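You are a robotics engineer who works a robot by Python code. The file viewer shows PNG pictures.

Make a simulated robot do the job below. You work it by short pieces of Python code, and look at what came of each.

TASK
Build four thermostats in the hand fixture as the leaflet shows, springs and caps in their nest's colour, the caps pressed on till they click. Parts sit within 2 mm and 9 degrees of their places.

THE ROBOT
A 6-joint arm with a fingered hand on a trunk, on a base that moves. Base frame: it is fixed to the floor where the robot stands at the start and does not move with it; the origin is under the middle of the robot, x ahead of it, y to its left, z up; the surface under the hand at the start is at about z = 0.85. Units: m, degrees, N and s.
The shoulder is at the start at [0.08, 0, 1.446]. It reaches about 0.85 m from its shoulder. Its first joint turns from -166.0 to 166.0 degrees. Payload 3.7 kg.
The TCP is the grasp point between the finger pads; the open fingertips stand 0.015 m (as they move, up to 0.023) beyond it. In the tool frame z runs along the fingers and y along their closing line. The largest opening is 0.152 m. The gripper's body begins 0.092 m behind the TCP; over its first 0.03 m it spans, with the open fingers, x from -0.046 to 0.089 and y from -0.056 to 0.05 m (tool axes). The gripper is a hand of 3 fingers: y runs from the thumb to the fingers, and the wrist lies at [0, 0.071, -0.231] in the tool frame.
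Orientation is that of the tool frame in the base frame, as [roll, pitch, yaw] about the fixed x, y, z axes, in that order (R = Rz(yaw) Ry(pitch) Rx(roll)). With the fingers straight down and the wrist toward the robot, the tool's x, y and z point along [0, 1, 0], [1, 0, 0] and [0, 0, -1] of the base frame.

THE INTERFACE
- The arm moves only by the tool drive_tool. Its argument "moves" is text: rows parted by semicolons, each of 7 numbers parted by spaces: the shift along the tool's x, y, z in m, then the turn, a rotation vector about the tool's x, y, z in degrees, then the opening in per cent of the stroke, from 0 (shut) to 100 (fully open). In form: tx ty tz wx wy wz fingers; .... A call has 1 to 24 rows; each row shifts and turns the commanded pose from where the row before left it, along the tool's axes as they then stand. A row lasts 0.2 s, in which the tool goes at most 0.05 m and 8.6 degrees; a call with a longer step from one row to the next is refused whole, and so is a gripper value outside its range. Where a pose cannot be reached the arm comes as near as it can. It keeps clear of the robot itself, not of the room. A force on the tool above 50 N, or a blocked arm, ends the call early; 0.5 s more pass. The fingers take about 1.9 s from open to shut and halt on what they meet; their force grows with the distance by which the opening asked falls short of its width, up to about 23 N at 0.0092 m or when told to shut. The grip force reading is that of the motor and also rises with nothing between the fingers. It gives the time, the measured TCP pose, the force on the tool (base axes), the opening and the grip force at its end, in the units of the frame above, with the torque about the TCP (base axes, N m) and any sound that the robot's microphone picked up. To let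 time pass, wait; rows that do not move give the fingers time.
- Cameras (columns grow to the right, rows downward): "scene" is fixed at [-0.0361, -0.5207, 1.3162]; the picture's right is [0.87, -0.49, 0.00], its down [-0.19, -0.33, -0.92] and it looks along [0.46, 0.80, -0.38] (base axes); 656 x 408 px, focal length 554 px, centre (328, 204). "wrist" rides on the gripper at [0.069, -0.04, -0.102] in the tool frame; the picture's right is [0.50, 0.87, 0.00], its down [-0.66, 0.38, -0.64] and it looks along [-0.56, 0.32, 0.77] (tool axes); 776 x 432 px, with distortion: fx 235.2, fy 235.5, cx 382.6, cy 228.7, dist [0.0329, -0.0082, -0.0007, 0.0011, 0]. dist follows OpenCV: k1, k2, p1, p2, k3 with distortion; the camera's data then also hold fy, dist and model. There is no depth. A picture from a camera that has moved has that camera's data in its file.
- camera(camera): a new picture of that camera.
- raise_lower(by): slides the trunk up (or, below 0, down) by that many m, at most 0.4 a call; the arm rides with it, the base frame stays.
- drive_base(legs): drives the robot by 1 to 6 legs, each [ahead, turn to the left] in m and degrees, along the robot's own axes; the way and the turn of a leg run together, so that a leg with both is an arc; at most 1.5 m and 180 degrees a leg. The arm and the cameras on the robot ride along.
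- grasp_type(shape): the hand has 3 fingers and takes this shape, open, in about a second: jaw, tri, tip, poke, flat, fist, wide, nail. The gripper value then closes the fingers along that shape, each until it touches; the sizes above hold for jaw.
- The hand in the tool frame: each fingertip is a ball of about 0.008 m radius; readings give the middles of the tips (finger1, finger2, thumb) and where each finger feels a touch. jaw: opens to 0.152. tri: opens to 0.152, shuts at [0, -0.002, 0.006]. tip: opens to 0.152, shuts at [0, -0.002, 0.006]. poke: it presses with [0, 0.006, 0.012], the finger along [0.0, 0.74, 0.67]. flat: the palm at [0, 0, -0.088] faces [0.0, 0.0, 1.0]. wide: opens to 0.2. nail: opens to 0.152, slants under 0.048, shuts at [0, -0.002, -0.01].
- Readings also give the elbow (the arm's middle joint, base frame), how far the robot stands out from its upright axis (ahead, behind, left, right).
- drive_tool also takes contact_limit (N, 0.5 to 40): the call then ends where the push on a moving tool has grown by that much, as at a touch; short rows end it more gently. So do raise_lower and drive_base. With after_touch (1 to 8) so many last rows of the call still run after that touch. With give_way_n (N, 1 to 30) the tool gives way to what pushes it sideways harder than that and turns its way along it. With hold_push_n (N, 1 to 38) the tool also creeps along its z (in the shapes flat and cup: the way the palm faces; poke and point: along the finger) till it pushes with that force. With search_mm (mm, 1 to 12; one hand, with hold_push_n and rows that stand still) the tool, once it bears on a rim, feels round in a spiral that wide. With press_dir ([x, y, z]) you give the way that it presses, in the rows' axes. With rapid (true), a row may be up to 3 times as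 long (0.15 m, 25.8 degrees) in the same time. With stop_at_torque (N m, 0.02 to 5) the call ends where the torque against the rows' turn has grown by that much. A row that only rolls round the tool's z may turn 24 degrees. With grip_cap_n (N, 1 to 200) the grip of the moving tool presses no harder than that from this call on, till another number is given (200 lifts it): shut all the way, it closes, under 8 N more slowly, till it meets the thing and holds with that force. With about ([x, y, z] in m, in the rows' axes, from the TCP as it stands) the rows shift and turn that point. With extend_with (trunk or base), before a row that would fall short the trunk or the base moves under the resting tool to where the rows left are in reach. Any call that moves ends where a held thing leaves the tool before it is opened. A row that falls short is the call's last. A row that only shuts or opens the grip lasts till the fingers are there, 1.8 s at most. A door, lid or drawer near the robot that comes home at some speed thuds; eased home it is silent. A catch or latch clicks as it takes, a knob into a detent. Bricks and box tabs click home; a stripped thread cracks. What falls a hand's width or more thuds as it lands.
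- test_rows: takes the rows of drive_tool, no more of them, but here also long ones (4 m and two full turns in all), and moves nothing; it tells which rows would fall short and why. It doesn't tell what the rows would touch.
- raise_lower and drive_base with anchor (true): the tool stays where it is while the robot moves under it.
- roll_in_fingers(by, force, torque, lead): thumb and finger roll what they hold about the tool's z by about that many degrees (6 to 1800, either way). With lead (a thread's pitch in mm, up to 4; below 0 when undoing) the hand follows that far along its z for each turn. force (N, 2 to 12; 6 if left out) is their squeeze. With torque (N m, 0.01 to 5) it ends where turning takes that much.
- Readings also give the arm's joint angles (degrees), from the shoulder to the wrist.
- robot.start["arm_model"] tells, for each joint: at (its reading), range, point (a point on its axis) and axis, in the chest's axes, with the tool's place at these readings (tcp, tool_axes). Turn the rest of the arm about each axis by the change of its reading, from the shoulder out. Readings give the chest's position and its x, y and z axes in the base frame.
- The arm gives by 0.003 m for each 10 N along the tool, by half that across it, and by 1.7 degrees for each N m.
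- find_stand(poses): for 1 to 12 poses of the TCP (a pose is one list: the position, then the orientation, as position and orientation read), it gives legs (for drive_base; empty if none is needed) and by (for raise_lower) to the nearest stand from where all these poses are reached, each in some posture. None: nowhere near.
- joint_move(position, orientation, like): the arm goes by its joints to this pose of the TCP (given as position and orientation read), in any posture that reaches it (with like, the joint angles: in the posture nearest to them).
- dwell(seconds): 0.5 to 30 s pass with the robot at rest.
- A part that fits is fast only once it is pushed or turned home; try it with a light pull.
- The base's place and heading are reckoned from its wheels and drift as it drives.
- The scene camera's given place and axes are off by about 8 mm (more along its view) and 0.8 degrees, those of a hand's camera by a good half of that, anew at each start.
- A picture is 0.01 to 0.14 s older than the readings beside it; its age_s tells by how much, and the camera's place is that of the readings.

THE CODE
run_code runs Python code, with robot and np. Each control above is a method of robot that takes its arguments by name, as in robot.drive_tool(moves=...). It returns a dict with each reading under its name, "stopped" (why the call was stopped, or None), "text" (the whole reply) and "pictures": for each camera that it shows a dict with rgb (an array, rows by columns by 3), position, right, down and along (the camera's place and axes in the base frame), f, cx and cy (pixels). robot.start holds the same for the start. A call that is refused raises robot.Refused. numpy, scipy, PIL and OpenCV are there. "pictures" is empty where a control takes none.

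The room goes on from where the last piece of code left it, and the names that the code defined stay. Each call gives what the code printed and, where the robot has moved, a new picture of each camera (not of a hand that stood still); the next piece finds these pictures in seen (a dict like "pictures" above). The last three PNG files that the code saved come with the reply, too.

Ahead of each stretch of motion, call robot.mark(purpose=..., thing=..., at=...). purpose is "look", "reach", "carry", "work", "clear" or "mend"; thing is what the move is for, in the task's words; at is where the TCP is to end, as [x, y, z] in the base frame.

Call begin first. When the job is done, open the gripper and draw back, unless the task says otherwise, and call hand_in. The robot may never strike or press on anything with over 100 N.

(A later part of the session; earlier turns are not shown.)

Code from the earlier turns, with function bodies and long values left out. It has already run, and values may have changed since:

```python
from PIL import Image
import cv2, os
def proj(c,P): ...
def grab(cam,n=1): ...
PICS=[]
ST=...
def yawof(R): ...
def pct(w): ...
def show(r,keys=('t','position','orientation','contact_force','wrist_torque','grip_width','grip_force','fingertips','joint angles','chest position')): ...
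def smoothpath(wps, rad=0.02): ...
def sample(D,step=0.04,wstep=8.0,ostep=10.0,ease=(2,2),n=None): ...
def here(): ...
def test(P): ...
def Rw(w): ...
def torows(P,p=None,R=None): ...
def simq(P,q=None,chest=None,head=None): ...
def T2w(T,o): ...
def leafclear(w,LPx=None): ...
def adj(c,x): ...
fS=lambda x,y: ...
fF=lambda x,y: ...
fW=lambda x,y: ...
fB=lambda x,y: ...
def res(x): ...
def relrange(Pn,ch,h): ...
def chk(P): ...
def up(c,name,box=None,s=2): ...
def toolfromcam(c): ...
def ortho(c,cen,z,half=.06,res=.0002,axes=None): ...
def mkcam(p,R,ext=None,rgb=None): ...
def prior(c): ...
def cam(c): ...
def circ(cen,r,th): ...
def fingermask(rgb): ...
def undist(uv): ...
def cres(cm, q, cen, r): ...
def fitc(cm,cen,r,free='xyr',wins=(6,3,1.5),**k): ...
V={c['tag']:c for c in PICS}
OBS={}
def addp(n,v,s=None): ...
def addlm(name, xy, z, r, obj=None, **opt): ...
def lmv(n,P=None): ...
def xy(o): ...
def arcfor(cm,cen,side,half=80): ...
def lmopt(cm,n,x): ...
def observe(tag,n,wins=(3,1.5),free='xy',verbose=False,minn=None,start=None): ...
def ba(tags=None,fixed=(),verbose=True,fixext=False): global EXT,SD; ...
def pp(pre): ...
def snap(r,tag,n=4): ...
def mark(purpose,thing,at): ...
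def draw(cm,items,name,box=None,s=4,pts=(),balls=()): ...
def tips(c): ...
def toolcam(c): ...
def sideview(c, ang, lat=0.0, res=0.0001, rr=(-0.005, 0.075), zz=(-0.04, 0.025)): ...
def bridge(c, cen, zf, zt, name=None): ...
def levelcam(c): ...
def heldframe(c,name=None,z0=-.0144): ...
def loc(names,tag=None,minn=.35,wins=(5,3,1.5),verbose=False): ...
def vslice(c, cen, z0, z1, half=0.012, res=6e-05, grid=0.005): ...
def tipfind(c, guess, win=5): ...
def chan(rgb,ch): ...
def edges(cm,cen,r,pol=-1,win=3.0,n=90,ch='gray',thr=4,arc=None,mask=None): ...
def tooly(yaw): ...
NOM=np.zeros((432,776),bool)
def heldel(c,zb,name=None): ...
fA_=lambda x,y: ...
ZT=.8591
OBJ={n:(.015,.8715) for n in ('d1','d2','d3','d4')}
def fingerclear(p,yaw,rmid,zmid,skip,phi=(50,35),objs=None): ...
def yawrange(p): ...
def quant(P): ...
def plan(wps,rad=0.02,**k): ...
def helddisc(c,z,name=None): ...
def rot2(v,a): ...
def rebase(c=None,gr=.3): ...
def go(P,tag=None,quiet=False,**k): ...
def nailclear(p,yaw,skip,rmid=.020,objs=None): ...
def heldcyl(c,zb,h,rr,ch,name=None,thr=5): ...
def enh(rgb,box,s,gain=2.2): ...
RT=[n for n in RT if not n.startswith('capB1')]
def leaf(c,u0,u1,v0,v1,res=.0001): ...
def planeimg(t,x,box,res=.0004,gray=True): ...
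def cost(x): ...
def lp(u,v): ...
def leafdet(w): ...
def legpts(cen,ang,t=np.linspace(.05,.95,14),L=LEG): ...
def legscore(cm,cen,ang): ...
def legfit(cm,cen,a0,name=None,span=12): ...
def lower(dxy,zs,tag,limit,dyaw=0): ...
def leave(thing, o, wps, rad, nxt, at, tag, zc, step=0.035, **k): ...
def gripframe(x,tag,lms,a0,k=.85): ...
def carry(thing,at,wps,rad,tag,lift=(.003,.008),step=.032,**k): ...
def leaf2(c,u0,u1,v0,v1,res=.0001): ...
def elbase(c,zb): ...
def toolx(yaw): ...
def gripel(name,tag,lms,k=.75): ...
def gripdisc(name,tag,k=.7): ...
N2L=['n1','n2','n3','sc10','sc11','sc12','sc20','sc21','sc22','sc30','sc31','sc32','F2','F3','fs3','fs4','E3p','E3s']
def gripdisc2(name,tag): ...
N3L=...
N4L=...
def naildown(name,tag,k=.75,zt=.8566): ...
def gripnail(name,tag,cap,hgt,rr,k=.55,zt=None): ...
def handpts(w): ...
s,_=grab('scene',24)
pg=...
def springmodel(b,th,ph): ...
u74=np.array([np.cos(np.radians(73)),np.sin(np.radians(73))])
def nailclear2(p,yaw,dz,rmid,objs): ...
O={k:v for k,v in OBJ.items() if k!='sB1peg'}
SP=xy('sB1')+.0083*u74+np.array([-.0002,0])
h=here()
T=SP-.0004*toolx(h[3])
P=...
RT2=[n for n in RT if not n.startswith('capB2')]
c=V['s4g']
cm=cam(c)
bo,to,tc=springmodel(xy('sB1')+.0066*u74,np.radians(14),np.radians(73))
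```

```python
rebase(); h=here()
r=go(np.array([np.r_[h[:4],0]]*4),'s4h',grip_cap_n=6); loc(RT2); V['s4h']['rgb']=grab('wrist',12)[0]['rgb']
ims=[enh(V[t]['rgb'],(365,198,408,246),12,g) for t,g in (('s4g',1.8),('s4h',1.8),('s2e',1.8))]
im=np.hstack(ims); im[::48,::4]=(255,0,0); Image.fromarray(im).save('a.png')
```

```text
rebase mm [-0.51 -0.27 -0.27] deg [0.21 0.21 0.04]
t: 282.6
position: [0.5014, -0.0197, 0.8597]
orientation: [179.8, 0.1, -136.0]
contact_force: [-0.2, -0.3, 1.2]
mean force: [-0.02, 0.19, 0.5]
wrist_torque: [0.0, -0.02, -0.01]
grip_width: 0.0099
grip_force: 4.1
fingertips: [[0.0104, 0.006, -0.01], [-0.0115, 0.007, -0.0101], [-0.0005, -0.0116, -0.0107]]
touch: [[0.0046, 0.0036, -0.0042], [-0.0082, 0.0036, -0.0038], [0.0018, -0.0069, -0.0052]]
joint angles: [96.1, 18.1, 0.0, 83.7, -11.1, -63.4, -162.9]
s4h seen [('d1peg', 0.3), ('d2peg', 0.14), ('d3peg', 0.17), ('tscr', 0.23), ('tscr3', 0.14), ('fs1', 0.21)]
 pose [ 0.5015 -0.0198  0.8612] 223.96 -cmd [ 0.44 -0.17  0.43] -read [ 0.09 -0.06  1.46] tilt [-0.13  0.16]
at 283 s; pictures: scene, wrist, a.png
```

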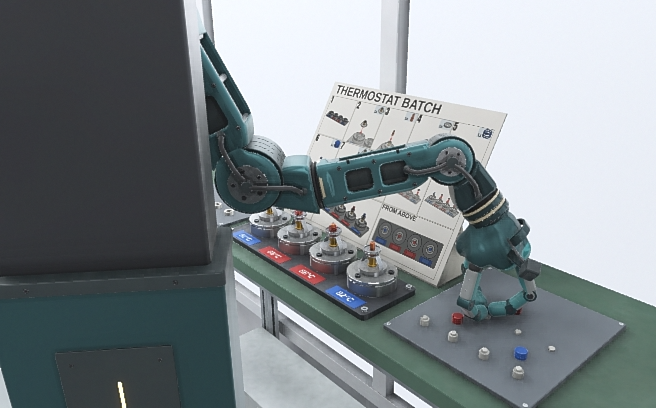

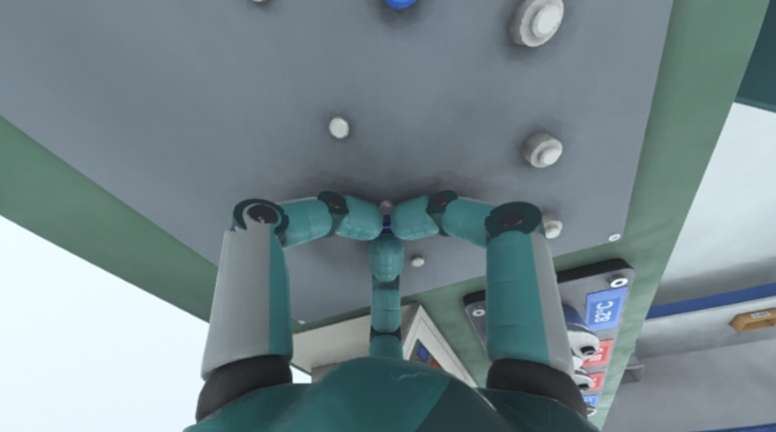

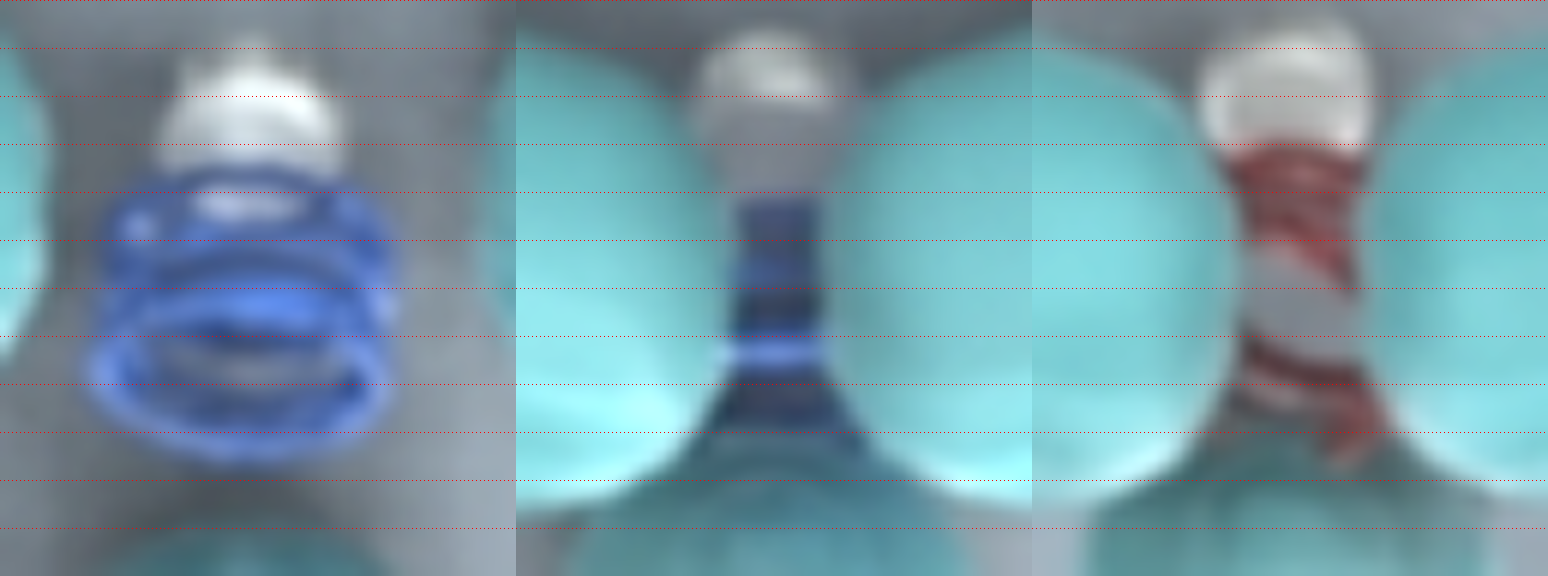

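```python
import inspect
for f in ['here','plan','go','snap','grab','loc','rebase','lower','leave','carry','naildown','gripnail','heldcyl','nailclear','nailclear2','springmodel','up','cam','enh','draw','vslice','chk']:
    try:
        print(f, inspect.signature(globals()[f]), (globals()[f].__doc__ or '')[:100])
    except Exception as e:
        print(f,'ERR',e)
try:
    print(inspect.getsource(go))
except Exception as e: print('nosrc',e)
print(here())
print(RT, RT2, N4L, N3L, N2L)
print({k:(v if not isinstance(v,dict) else '...') for k,v in ST.items()} if isinstance(ST,dict) else ST)
```

```text
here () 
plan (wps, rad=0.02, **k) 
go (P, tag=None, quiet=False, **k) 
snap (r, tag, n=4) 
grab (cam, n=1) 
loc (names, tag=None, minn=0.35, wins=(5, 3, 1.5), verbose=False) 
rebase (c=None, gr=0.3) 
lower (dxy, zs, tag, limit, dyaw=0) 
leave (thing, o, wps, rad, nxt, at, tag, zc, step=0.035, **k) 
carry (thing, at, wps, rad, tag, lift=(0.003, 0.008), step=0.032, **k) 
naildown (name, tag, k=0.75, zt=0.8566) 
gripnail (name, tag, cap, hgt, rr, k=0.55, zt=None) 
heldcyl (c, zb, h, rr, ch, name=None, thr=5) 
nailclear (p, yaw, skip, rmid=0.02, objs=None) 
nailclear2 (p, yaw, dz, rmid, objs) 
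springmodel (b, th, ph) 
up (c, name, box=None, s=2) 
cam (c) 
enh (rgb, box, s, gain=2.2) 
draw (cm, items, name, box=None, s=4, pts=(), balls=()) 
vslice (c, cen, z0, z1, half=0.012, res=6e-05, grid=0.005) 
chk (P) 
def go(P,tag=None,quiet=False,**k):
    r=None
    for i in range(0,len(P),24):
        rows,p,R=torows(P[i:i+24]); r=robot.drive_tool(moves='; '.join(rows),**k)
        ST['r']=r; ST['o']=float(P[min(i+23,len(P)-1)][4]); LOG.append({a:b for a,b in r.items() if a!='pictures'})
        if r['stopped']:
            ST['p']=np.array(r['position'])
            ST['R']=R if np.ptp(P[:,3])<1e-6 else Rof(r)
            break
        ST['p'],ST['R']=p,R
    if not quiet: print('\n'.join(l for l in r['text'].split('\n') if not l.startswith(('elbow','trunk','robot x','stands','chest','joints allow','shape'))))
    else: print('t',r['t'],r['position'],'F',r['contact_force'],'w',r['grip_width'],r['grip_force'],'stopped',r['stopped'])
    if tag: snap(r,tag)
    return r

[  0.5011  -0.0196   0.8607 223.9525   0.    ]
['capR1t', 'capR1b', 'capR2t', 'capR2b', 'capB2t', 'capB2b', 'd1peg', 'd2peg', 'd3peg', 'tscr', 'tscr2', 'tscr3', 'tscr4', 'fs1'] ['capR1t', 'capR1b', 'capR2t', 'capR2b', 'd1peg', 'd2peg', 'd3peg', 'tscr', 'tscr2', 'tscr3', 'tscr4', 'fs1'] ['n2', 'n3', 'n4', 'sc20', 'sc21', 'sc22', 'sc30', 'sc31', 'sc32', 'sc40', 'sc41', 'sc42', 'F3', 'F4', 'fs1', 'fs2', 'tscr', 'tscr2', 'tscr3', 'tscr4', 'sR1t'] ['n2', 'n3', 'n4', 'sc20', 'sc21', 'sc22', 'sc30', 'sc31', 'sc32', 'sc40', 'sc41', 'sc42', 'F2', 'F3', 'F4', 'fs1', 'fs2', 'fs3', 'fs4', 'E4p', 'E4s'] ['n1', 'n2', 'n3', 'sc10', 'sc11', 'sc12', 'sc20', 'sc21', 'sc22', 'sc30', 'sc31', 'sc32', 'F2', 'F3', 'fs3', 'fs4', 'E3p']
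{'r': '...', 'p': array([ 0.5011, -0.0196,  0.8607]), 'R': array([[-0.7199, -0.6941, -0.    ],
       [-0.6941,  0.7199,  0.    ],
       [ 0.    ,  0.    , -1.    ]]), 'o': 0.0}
at 283 s; pictures: none, as the robot has not moved
```

```python
print([c['tag'] for c in PICS[-12:]])
ims=[]
for t in [PICS[-2]['tag'],PICS[-1]['tag']]:
    ims.append(enh(V[t]['rgb'],(335,180,435,280),8,gain=1.6))
Image.fromarray(np.hstack(ims)).save('a.png')
up(PICS[-1],'b.png',None,2)
print(ST['r']['text'])
```

```text
['s3e', 's3f', 's3g', 's3h', 's4a', 's4b', 's4c', 's4d', 's4e', 's4f', 's4g', 's4h']
t: 282.6
position: [0.5014, -0.0197, 0.8597]
orientation: [179.8, 0.1, -136.0]
contact_force: [-0.2, -0.3, 1.2]
mean force: [-0.02, 0.19, 0.5]
wrist_torque: [0.0, -0.02, -0.01]
grip_width: 0.0099
grip_force: 4.1
shape: nail
fingertips: [[0.0104, 0.006, -0.01], [-0.0115, 0.007, -0.0101], [-0.0005, -0.0116, -0.0107]]
touch: [[0.0046, 0.0036, -0.0042], [-0.0082, 0.0036, -0.0038], [0.0018, -0.0069, -0.0052]]
joint angles: [96.1, 18.1, 0.0, 83.7, -11.1, -63.4, -162.9]
elbow: [0.2258, 0.165, 1.0737]
joints allow a turn about the tool's z of: [130.0, 0.0]
trunk travel left (down, up): [-0.747, 0.093]
robot x, y, heading: [0.0723, 0.1652, 65.5]
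stands out: [0.268, 0.268, 0.304, 0.535]
chest position: [0.073, 0.162, 1.3863]
chest axes: [[0.4126, 0.9109, 0.0001], [-0.9109, 0.4126, 0.0002], [0.0001, -0.0001, 1.0]]
at 283 s; pictures: a.png, b.png
```

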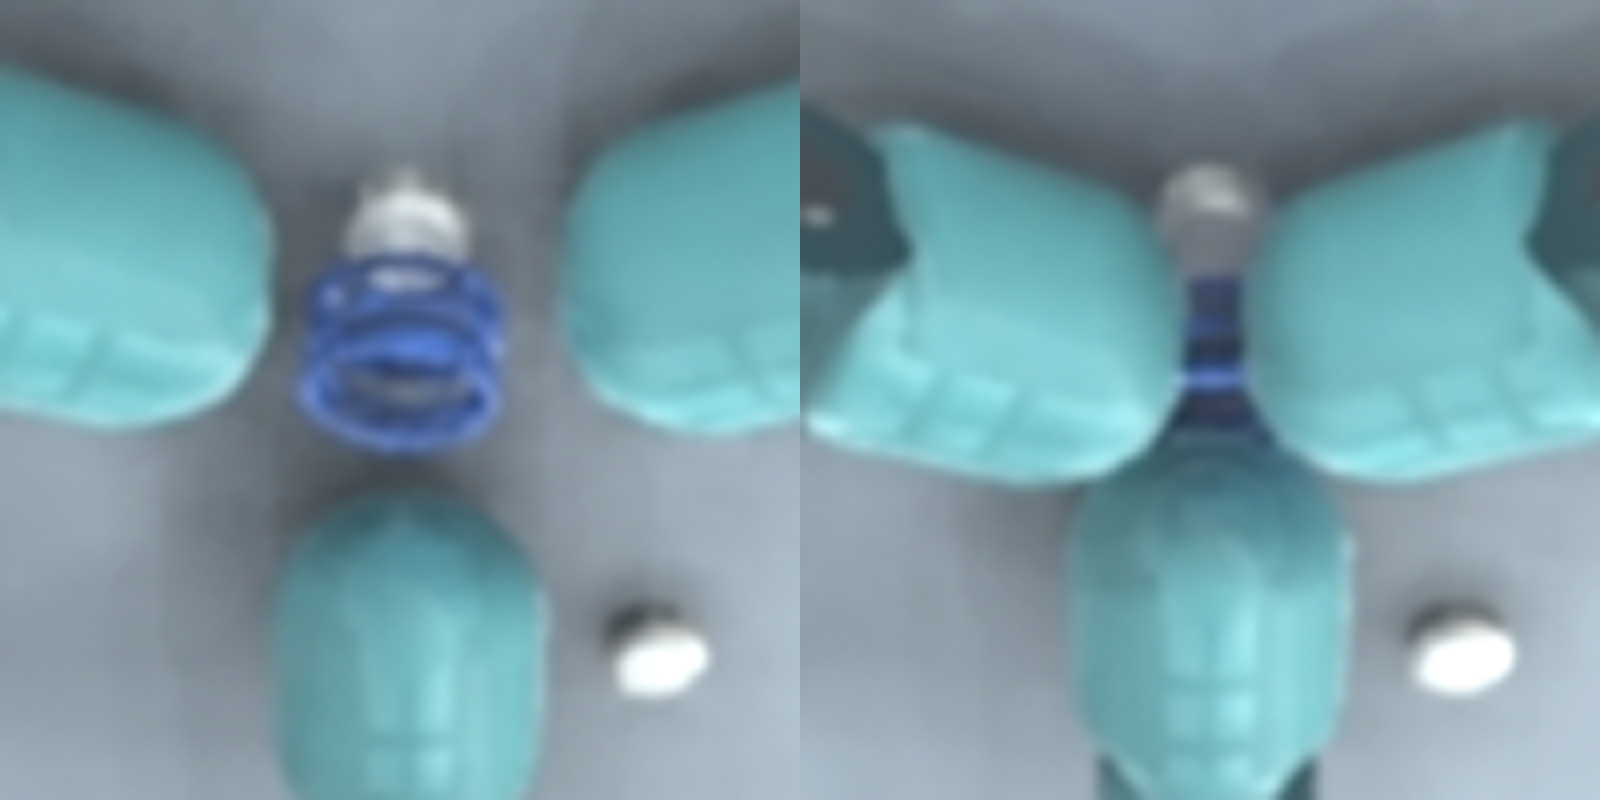

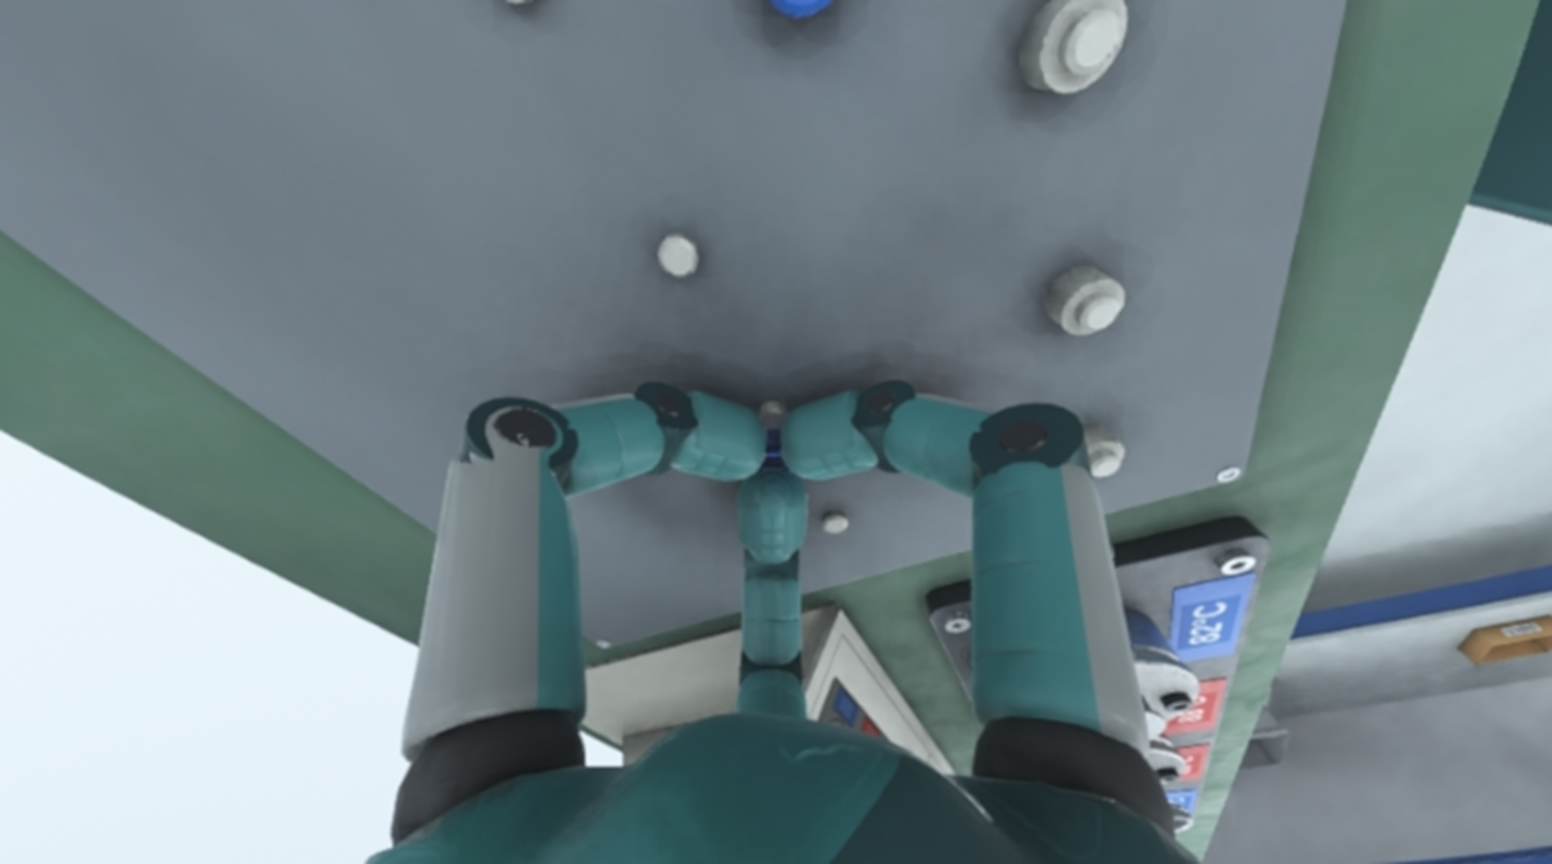

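```python
tags=[c['tag'] for c in PICS if c['tag'][0]=='s' ]
print(tags)
for t in tags:
    r=V[t]['r']; print(t,r['position'],r['grip_width'],r['grip_force'],r.get('touch'))
sel=[t for t in tags if V[t]['r']['grip_width']<.015]
ims=[]
for t in sel:
    im=enh(V[t]['rgb'],(366,195,406,250),7,gain=1.6); cv2.putText(im,t,(5,20),0,.7,(255,255,0),2); ims.append(im)
while len(ims)%6: ims.append(np.zeros_like(ims[0]))
Image.fromarray(np.vstack([np.hstack(ims[i:i+6]) for i in range(0,len(ims),6)])).save('a.png')
```

```text
['start', 's1a', 's1b', 's1c', 's1d', 's1e', 's1f', 's1g', 's1h', 's2a', 's2b', 's2c', 's2d', 's2e', 's2f', 's2g', 's3a', 's3b', 's3c', 's3d', 's3e', 's3f', 's3g', 's3h', 's4a', 's4b', 's4c', 's4d', 's4e', 's4f', 's4g', 's4h']
start [0.5297, -0.0809, 0.9234] 0.1519 0.1 None
s1a [0.5098, -0.0793, 0.914] 0.1503 0.2 None
s1b [0.5072, -0.0762, 0.8818] 0.0262 4.8 None
s1c [0.5092, -0.0782, 0.856] 0.0237 0.0 None
s1d [0.5074, -0.0767, 0.8566] 0.0115 0.9 [[0.0092, 0.005, -0.0073], [-0.0086, 0.004, -0.0084], [0.0001, -0.0074, -0.0081]]
s1e [0.507, -0.077, 0.8768] 0.0094 4.9 [[0.0049, 0.0024, -0.0067], [-0.0059, 0.0028, -0.0062], [0.0013, -0.0074, -0.004]]
s1f [0.3553, 0.4176, 0.9477] 0.0087 3.7 [[0.0053, 0.003, -0.0066], [-0.0068, 0.0026, -0.0059], [0.0014, -0.0086, -0.0027]]
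s1g [0.3551, 0.4169, 0.9262] 0.0088 3.9 [[0.005, 0.0025, -0.0073], [-0.0065, 0.0022, -0.0053], [0.0009, -0.0078, -0.0039]]
s1h [0.3562, 0.411, 0.9578] 0.0246 0.1 None
s2a [0.5125, -0.1181, 0.9128] 0.152 0.0 None
s2b [0.5165, -0.1269, 0.8679] 0.0291 3.3 None
s2c [0.5171, -0.1238, 0.8553] 0.0262 0.0 [None, [-0.0174, 0.0102, -0.0023], None]
s2d [0.5169, -0.1256, 0.855] 0.0119 6.2 [[0.0074, 0.0017, -0.0095], [-0.0054, 0.0036, -0.0094], [0.0, -0.0071, -0.0106]]
s2e [0.519, -0.1256, 0.8734] 0.0108 5.1 [[0.0074, 0.0028, -0.0036], [-0.0052, 0.0015, -0.0058], [0.0004, -0.007, -0.0053]]
s2f [0.3712, 0.3223, 0.9443] 0.0091 6.1 [[0.0058, 0.0025, -0.0033], [-0.0046, 0.0022, -0.0067], [0.0, -0.0083, -0.0032]]
s2g [0.3729, 0.3235, 0.9299] 0.0091 5.9 [[0.0062, 0.0029, -0.0033], [-0.0053, 0.0019, -0.0064], [-0.0001, -0.0079, -0.0044]]
s3a [0.4887, 0.0219, 0.8681] 0.0252 0.0 None
s3b [0.4894, 0.0214, 0.8565] 0.0251 0.0 [None, [-0.0178, 0.0095, -0.0022], None]
s3c [0.4895, 0.0213, 0.8565] 0.0126 3.1 [[0.007, 0.0033, -0.0103], [-0.0064, 0.0033, -0.0098], [0.0011, -0.0072, -0.0104]]
s3d [0.4889, 0.0218, 0.8753] 0.0127 3.1 [[0.007, 0.003, -0.0105], [-0.0059, 0.0029, -0.0104], [0.0015, -0.0074, -0.0085]]
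s3e [0.3903, 0.2294, 0.9424] 0.0121 3.4 [[0.0066, 0.0025, -0.0094], [-0.0059, 0.0037, -0.0092], [0.0012, -0.0072, -0.0095]]
s3f [0.3913, 0.2297, 0.9381] 0.002 0.1 [[0.0045, -0.001, -0.005], [-0.002, 0.0022, -0.006], [0.0036, -0.0034, -0.003]]
s3g [0.3892, 0.2299, 0.9384] 0.0253 0.0 None
s3h [0.3899, 0.2301, 0.9263] 0.0132 0.0 None
s4a [0.4993, -0.0265, 0.8692] 0.0245 0.1 None
s4b [0.4998, -0.0279, 0.8565] 0.0248 0.0 [[0.0195, 0.0112, -0.0023], None, None]
s4c [0.4998, -0.0278, 0.856] 0.0113 5.3 [[0.0049, 0.0038, -0.0096], [-0.0071, 0.0027, -0.0104], [-0.0007, -0.0067, -0.0089]]
s4d [0.4998, -0.0267, 0.8729] 0.011 4.9 [[0.0056, 0.0036, -0.0098], [-0.0076, 0.0025, -0.0104], [-0.0007, -0.0064, -0.0092]]
s4e [0.4998, -0.0267, 0.8726] 0.0 2.1 None
s4f [0.4998, -0.0267, 0.8726] 0.0242 0.1 None
s4g [0.5008, -0.0204, 0.8605] 0.0242 0.1 None
s4h [0.5014, -0.0197, 0.8597] 0.0099 4.1 [[0.0046, 0.0036, -0.0042], [-0.0082, 0.0036, -0.0038], [0.0018, -0.0069, -0.0052]]
at 283 s; pictures: a.png
```

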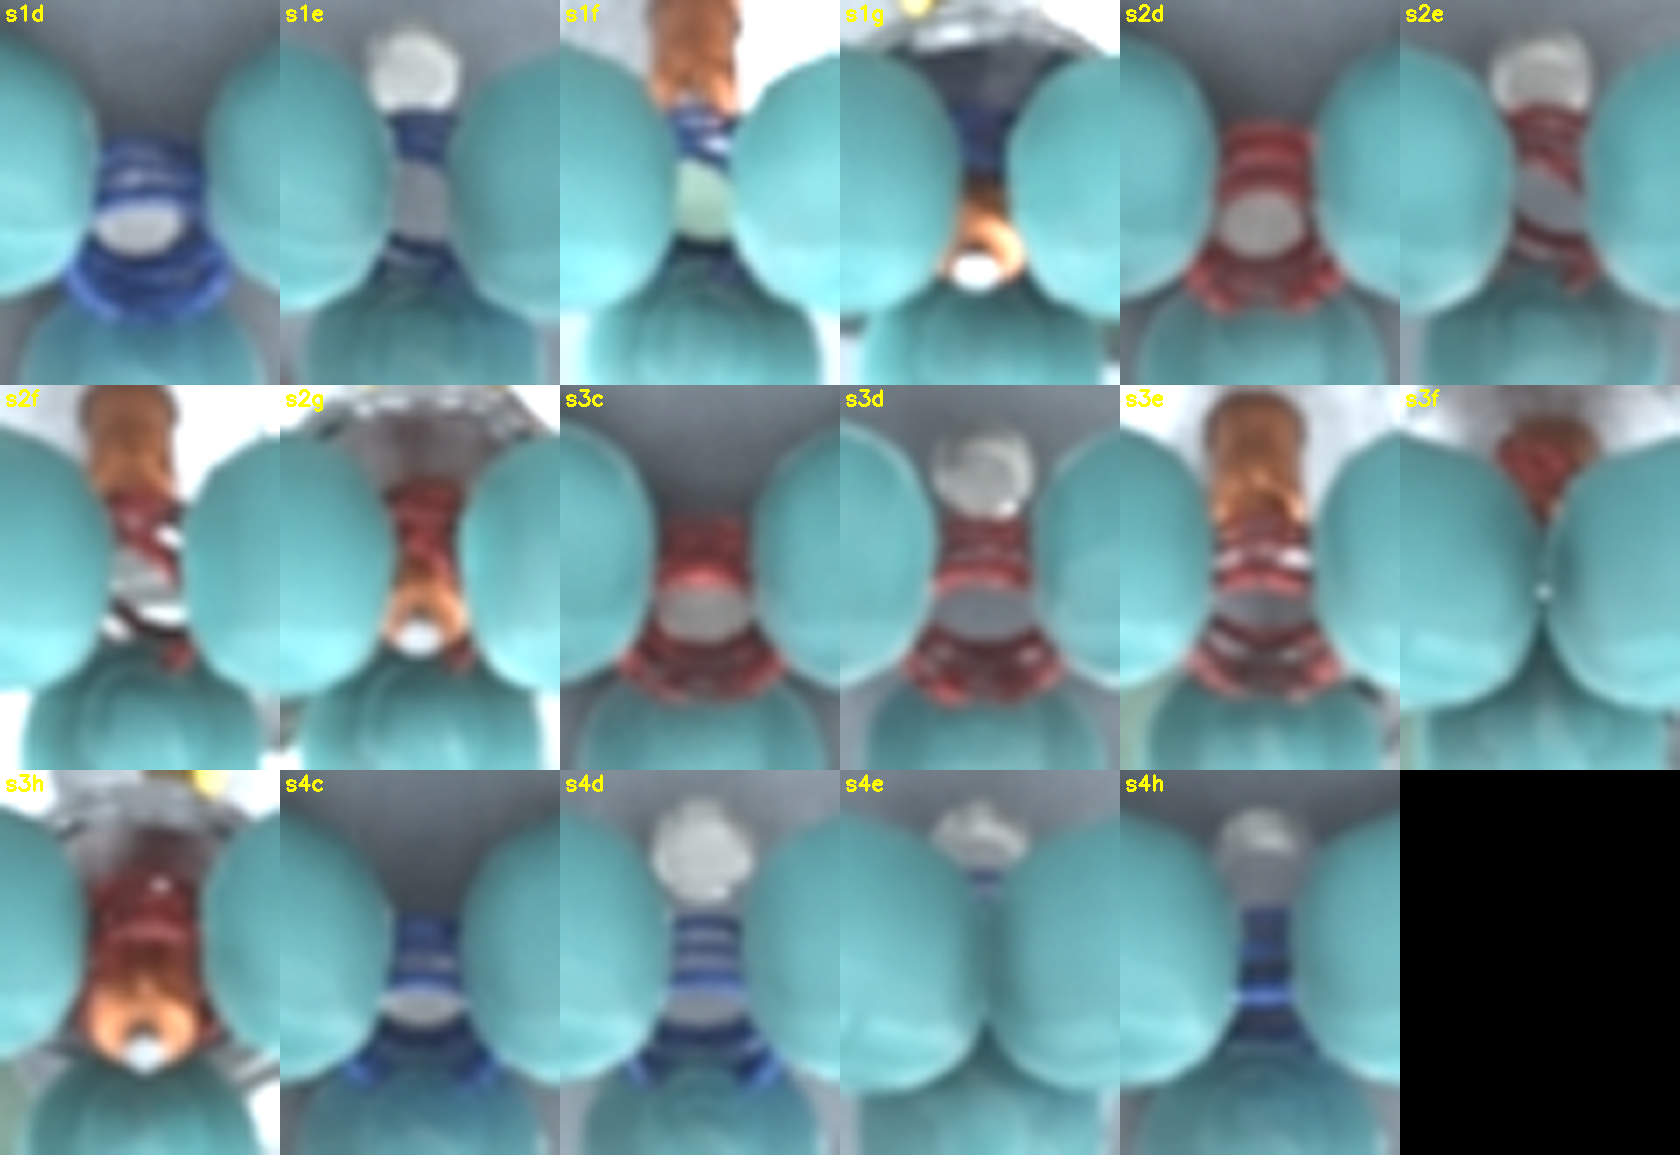

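```python
rebase(); h=here()
mark('carry','blue spring',[*xy('F4'),.9455])
P=np.array([[h[0],h[1],h[2]+d,h[3],0] for d in (.001,.002,.0035,.0055,.008,.010)])
r=go(P,'s4i'); 
ims=[enh(V[t]['rgb'],(356,185,416,260),10,gain=1.6) for t in ('s4h','s4i')]
Image.fromarray(np.hstack(ims)).save('a.png')
```

```text
rebase mm [ 0.44 -0.17  0.43] deg [0.16 0.13 0.01]
t: 284.3
position: [0.5014, -0.0194, 0.8716]
orientation: [179.8, 0.1, -136.0]
contact_force: [0.4, 0.5, -0.3]
wrist_torque: [0.0, 0.02, 0.0]
grip_width: 0.0095
grip_force: 5.8
fingertips: [[0.0104, 0.006, -0.01], [-0.0115, 0.007, -0.0101], [-0.0005, -0.0116, -0.0107]]
touch: [[0.0043, 0.0052, -0.0044], [-0.0079, 0.003, -0.0047], [0.0008, -0.0054, -0.006]]
joint angles: [96.1, 18.1, 0.0, 86.0, -10.9, -65.6, -163.4]
at 284 s; pictures: scene, wrist, a.png
```

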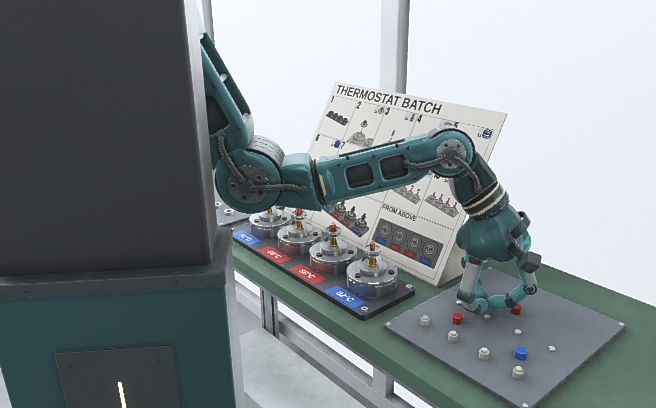

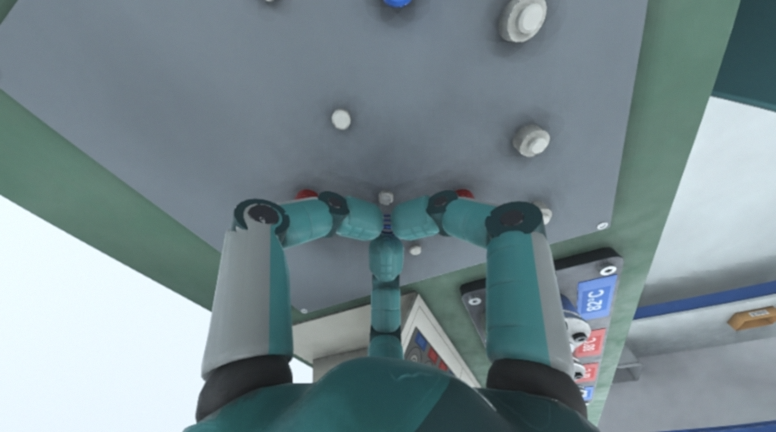

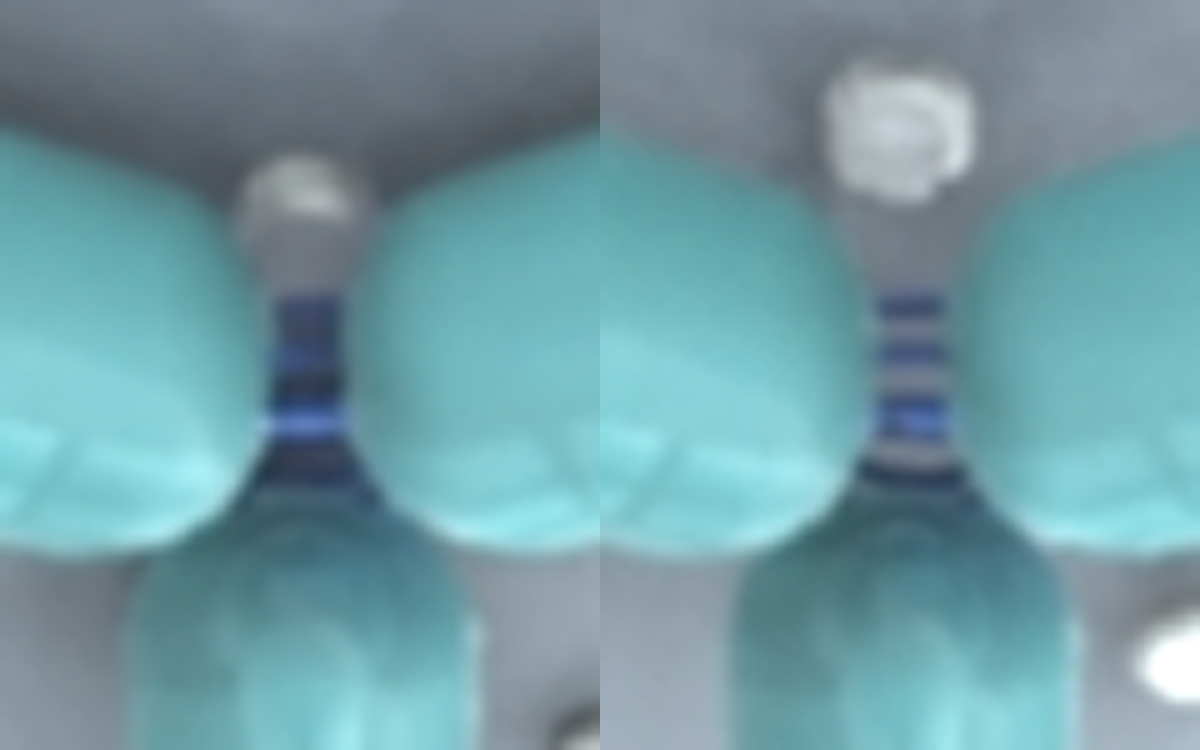

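```python
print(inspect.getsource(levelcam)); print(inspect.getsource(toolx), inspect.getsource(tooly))
loc(RT2,'s4i')
def prof(t,x0,x1):
    im=V[t]['rgb'][208:242,x0:x1].astype(float).mean(1); return (im[:,2]-im[:,0]).round(), im[:,0].round()
for t in ('s4c','s4d','s4i'):
    a,b=prof(t,385,389); print(t); print(' '.join('%d:%d/%d'%(208+i,a[i],b[i]) for i in range(len(a))))
for n in ('F4','E4p','E4s'):
    try: print(n,lmv(n))
    except Exception as e: print(n,e)
```

```text
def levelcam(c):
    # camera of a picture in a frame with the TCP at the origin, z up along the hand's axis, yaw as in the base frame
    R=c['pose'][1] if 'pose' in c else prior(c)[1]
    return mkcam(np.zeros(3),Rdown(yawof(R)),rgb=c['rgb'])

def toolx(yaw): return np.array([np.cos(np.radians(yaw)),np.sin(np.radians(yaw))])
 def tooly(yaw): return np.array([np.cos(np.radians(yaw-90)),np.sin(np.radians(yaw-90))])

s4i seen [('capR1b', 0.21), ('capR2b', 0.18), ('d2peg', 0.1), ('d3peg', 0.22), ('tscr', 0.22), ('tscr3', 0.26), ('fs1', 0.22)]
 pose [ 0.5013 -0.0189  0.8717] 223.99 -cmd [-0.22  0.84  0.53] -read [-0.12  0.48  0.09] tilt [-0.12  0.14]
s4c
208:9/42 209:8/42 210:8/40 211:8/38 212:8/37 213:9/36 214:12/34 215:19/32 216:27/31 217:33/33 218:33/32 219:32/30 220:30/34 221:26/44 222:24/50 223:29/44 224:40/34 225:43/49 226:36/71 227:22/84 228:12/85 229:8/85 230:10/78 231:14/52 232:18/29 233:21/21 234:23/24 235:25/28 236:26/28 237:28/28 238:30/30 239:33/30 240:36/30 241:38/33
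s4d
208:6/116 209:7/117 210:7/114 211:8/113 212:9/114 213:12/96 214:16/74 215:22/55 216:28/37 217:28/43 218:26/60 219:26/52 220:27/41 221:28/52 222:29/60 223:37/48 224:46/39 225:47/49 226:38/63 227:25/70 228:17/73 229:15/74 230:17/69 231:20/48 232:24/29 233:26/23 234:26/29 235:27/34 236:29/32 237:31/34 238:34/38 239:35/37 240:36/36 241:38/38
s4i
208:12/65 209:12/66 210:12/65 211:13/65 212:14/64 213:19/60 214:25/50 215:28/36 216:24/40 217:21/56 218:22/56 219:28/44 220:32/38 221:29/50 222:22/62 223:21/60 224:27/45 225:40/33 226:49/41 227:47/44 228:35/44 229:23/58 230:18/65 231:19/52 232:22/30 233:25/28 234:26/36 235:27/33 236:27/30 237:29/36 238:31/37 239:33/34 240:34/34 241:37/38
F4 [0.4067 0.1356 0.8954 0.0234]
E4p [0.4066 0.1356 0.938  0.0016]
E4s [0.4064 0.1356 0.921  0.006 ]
at 284 s; pictures: none, as the robot has not moved
```

```python
rebase(); h=here()
yw=222; off=-.0004*toolx(yw)+.0002*tooly(yw)
T=xy('E4p')-off
wps=[[h[0],h[1],.900,224,0],[.470,.000,.945,224,0],[.425,.070,.962,223,0],[T[0],T[1],.962,yw,0],[T[0],T[1],.9455,yw,0]]
P=sample(smoothpath([h]+wps,[.02,.03,.03,.012]),step=.026); print(P.round(4)); print(chk(P), [round(leafclear(w),3) for w in P])
```

```text
rebase mm [-0.22  0.84  0.53] deg [0.14 0.12 0.04]
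Traceback (most recent call last):
  File "code167", line 3, in <module>
    T=xy('E4p')-off
      ~~^^^^^^^
  File "code21", line 11, in xy
    def xy(o): return np.array([PAR[o+'.x'],PAR[o+'.y']])
                                ~~~^^^^^^^^
KeyError: 'E4p.x'
at 284 s; pictures: none, as the robot has not moved
```

```python
h=here()
yw=222; off=-.0004*toolx(yw)+.0002*tooly(yw)
T=lmv('E4p')[:2]-off
wps=[[h[0],h[1],.900,224,0],[.470,.000,.945,224,0],[.425,.070,.962,223,0],[T[0],T[1],.962,yw,0],[T[0],T[1],.9455,yw,0]]
P=sample(smoothpath([h]+wps,[.02,.03,.03,.012]),step=.026); print(P.round(4)); print(chk(P), [round(leafclear(w),3) for w in P])
```

```text
[[  0.5013  -0.0189   0.8799 223.9757   0.    ]
 [  0.4994  -0.0178   0.8961 223.9919   0.    ]
 [  0.4892  -0.0116   0.9174 224.       0.    ]
 [  0.4756  -0.0018   0.9352 223.9635   0.    ]
 [  0.4615   0.0141   0.9473 223.7914   0.    ]
 [  0.4482   0.0339   0.9532 223.5157   0.    ]
 [  0.4354   0.0543   0.958  223.2226   0.    ]
 [  0.4247   0.0762   0.961  222.9002   0.    ]
 [  0.4166   0.0994   0.962  222.5488   0.    ]
 [  0.4099   0.1231   0.962  222.186    0.    ]
 [  0.4065   0.1349   0.9537 222.005    0.    ]
 [  0.4064   0.1352   0.9455 222.       0.    ]]
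rows 12 ik err 0.0 q min [  76.   -1.   88.  -23.  -96. -166.] max [  96.   18.  130.  -10.  -67. -151.] leaf 0.044
True [np.float64(0.044), np.float64(0.048), np.float64(0.054), np.float64(0.063), np.float64(0.073), np.float64(0.08), np.float64(0.088), np.float64(0.094), np.float64(0.098), np.float64(0.1), np.float64(0.096), np.float64(0.092)]
at 284 s; pictures: none, as the robot has not moved
```

```python
rows,_,_=torows(P); t=robot.test_rows(moves='; '.join(rows)); print(t['text'][:400])
print([j['range'] for j in robot.start['arm_model']['joints']] if 'joints' in robot.start['arm_model'] else robot.start['arm_model'])
print(simq(P)[:,5:11].round())
```

```text
every row is in reach
fingertips at the last pose, as now bent (base frame): [[0.395, 0.133, 0.955], [0.41, 0.148, 0.955], [0.414, 0.126, 0.956]]
{'at': [8.79, 49.73, 0.0, 25.9, -6.23, -115.17, -9.42], 'range': [[-164.0, 164.0], [-66.0, 124.0], [0.0, 0.0], [2.0, 147.0], [-164.0, 164.0], [-115.0, 55.0], [-172.0, 172.0]], 'point': [[0.0799, 0.0, 0.0983], [0.0799, 0.0, 0.0001], [0.1571, -0.0119, -0.0661], [0.3597, -0.0432, -0.1938], [0.4313, -0.0543, -0.2485], [0.6016, -0.0806, -0.2927], [0.5566, -0.0806, -0.3463]], 'axis': [[0.0, 0.0, -1.0], [-0.1528, -0.9883, 0.0], [0.0, 0.0, 0.0], [-0.1528, -0.9883, 0.0], [0.9573, -0.148, -0.2482], [-0.1253, -0.9865, 0.1051], [-0.6428, 0.0, -0.7661]], 'slides': [False, False, False, False, False, False, False], 'tcp': [0.5309, -0.0806, -0.5233], 'tool_axes': [[-0.0001, 1.0, 0.0001], [1.0, 0.0001, 0.0], [0.0, 0.0001, -1.0]]}
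[[  96.   18.   88.  -11.  -67. -164.]
 [  96.   18.   91.  -11.  -71. -164.]
 [  96.   17.   97.  -10.  -76. -165.]
 [  96.   16.  104.  -10.  -81. -166.]
 [  94.   13.  110.  -11.  -85. -166.]
 [  93.   11.  116.  -12.  -88. -164.]
 [  90.    8.  120.  -14.  -91. -163.]
 [  87.    6.  125.  -16.  -93. -161.]
 [  83.    3.  128.  -19.  -95. -158.]
 [  79.    1.  130.  -22.  -96. -154.]
 [  76.   -0.  130.  -23.  -95. -152.]
 [  76.   -1.  129.  -23.  -94. -151.]]
at 284 s; pictures: scene, wrist
```

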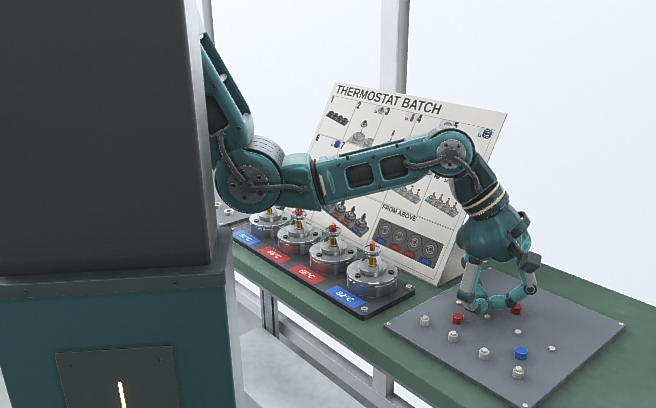

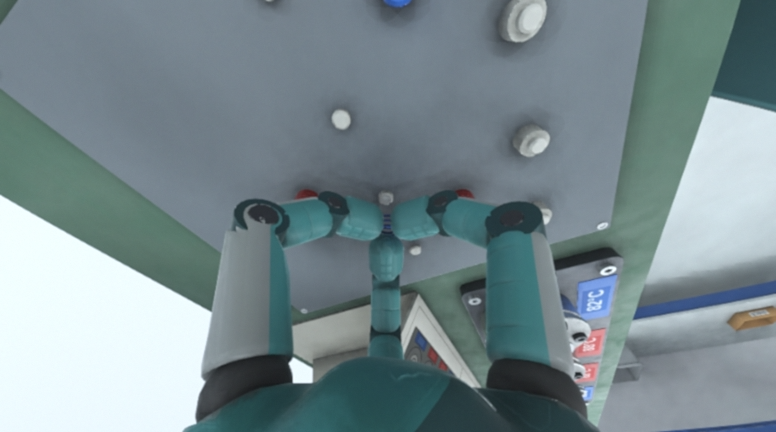

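```python
mark('carry','blue spring',[T[0],T[1],.9455])
r=go(P,'s4j'); loc([n for n in N4L if n!='sR1t'],'s4j')
c=V['s4j']; e=lmv('E4p')[:2]-c['pose'][0][:2]; print('pin-TCP tool',(e@toolx(yw)*1e3).round(2),(e@tooly(yw)*1e3).round(2))
ims=[enh(V[t]['rgb'],(356,175,416,260),10,gain=1.3) for t in ('s4i','s4j')]
Image.fromarray(np.hstack(ims)).save('a.png')
```

```text
t: 287.1
position: [0.4068, 0.1354, 0.946]
orientation: [-179.6, 0.0, -137.7]
contact_force: [-0.6, 0.3, 1.3]
wrist_torque: [-0.01, -0.03, 0.0]
grip_width: 0.0085
grip_force: 6.2
fingertips: [[0.0104, 0.006, -0.01], [-0.0115, 0.007, -0.0101], [-0.0005, -0.0116, -0.0107]]
touch: [[0.0049, 0.0037, -0.004], [-0.0076, 0.004, -0.004], [0.0011, -0.0064, -0.0054]]
joint angles: [76.0, -1.4, 0.0, 128.7, -23.1, -93.1, -151.2]
s4j seen [('n2', 0.41), ('n4', 0.26), ('sc20', 0.64), ('sc21', 0.14), ('sc41', 0.16), ('sc42', 0.1), ('F3', 0.2), ('F4', 0.23), ('fs1', 0.08), ('fs2', 0.18), ('tscr3', 0.27)]
 pose [0.4058 0.1353 0.9453] 222.27 -cmd [-0.64  0.14 -0.21] -read [-1.   -0.06 -0.71] tilt [ 0.15 -0.25]
pin-TCP tool -0.78 -0.32
at 287 s; pictures: scene, wrist, a.png
```

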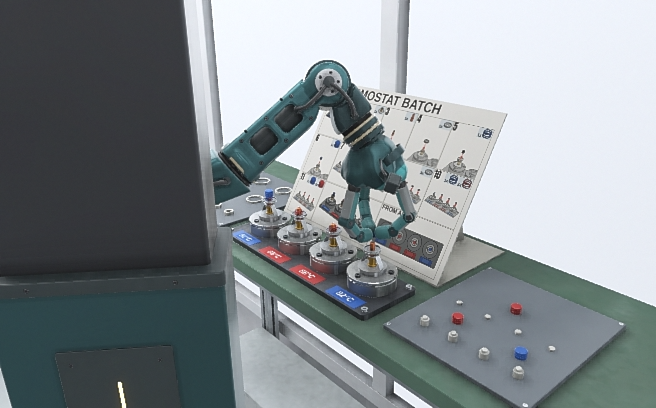

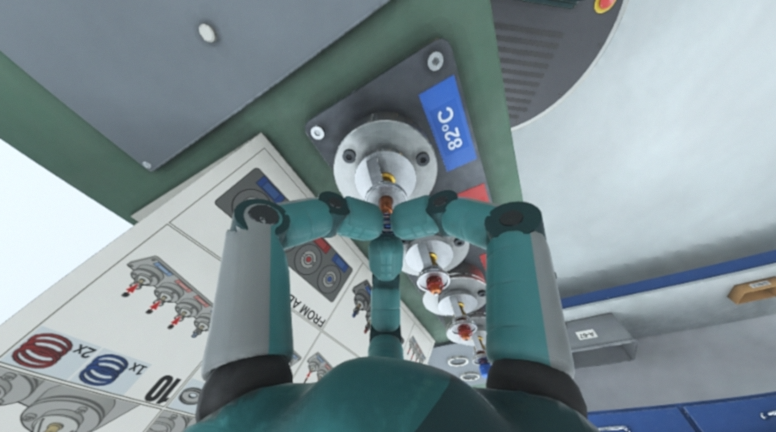

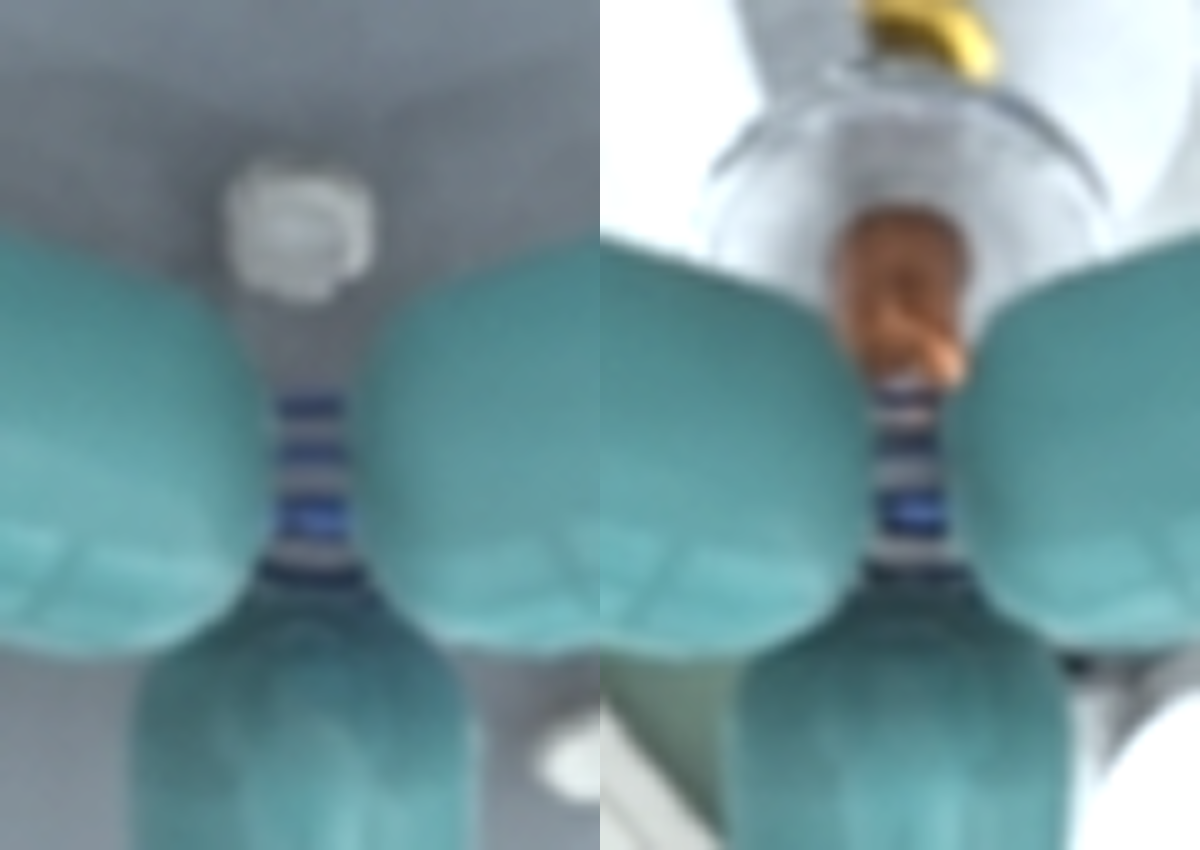

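```python
rebase(); h=here(); d=(lmv('E4p')[:2]-off-h[:2])*.6; print(d*1e3)
mark('carry','blue spring',[h[0]+d[0],h[1]+d[1],.927])
r=lower(d,[.9425,.9395,.9365,.9335,.9305,.9285,.927],'s4k',2.0); loc([n for n in N4L if n!='sR1t'],'s4k')
ims=[enh(V[t]['rgb'],(356,175,416,260),10,gain=1.3) for t in ('s4j','s4k')]
Image.fromarray(np.hstack(ims)).save('a.png')
```

```text
rebase mm [-0.64  0.14 -0.21] deg [-0.25 -0.15  0.27]
[ 0.379  -0.0814]
t: 289.3
position: [0.4061, 0.135, 0.9268]
orientation: [-179.7, 0.0, -137.7]
contact_force: [-0.9, -0.1, 0.1]
wrist_torque: [-0.01, 0.0, -0.04]
grip_width: 0.0085
grip_force: 6.0
fingertips: [[0.0104, 0.006, -0.01], [-0.0118, 0.0069, -0.0109], [0.0, -0.0121, -0.0103]]
touch: [[0.0037, 0.0051, -0.0044], [-0.0068, 0.0033, -0.0042], [-0.0003, -0.0059, -0.0063]]
joint angles: [76.1, -2.7, 0.0, 126.1, -23.0, -89.4, -149.7]
stopped in row 7: the force on the tool changed by as much as was asked; the commanded pose now lies on the row's line, as far along as the tool got
s4k seen [('n2', 0.43), ('n4', 0.27), ('sc20', 0.3), ('sc22', 0.38), ('sc31', 0.24), ('sc41', 0.14), ('sc42', 0.08), ('F3', 0.21), ('F4', 0.29), ('fs1', 0.15), ('fs2', 0.13), ('tscr3', 0.24)]
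 pose [0.4063 0.1351 0.9279] 222.3 -cmd [0.18 0.06 1.15] -read [0.18 0.06 1.15] tilt [ 0.17 -0.05]
at 289 s; pictures: scene, wrist, a.png
```

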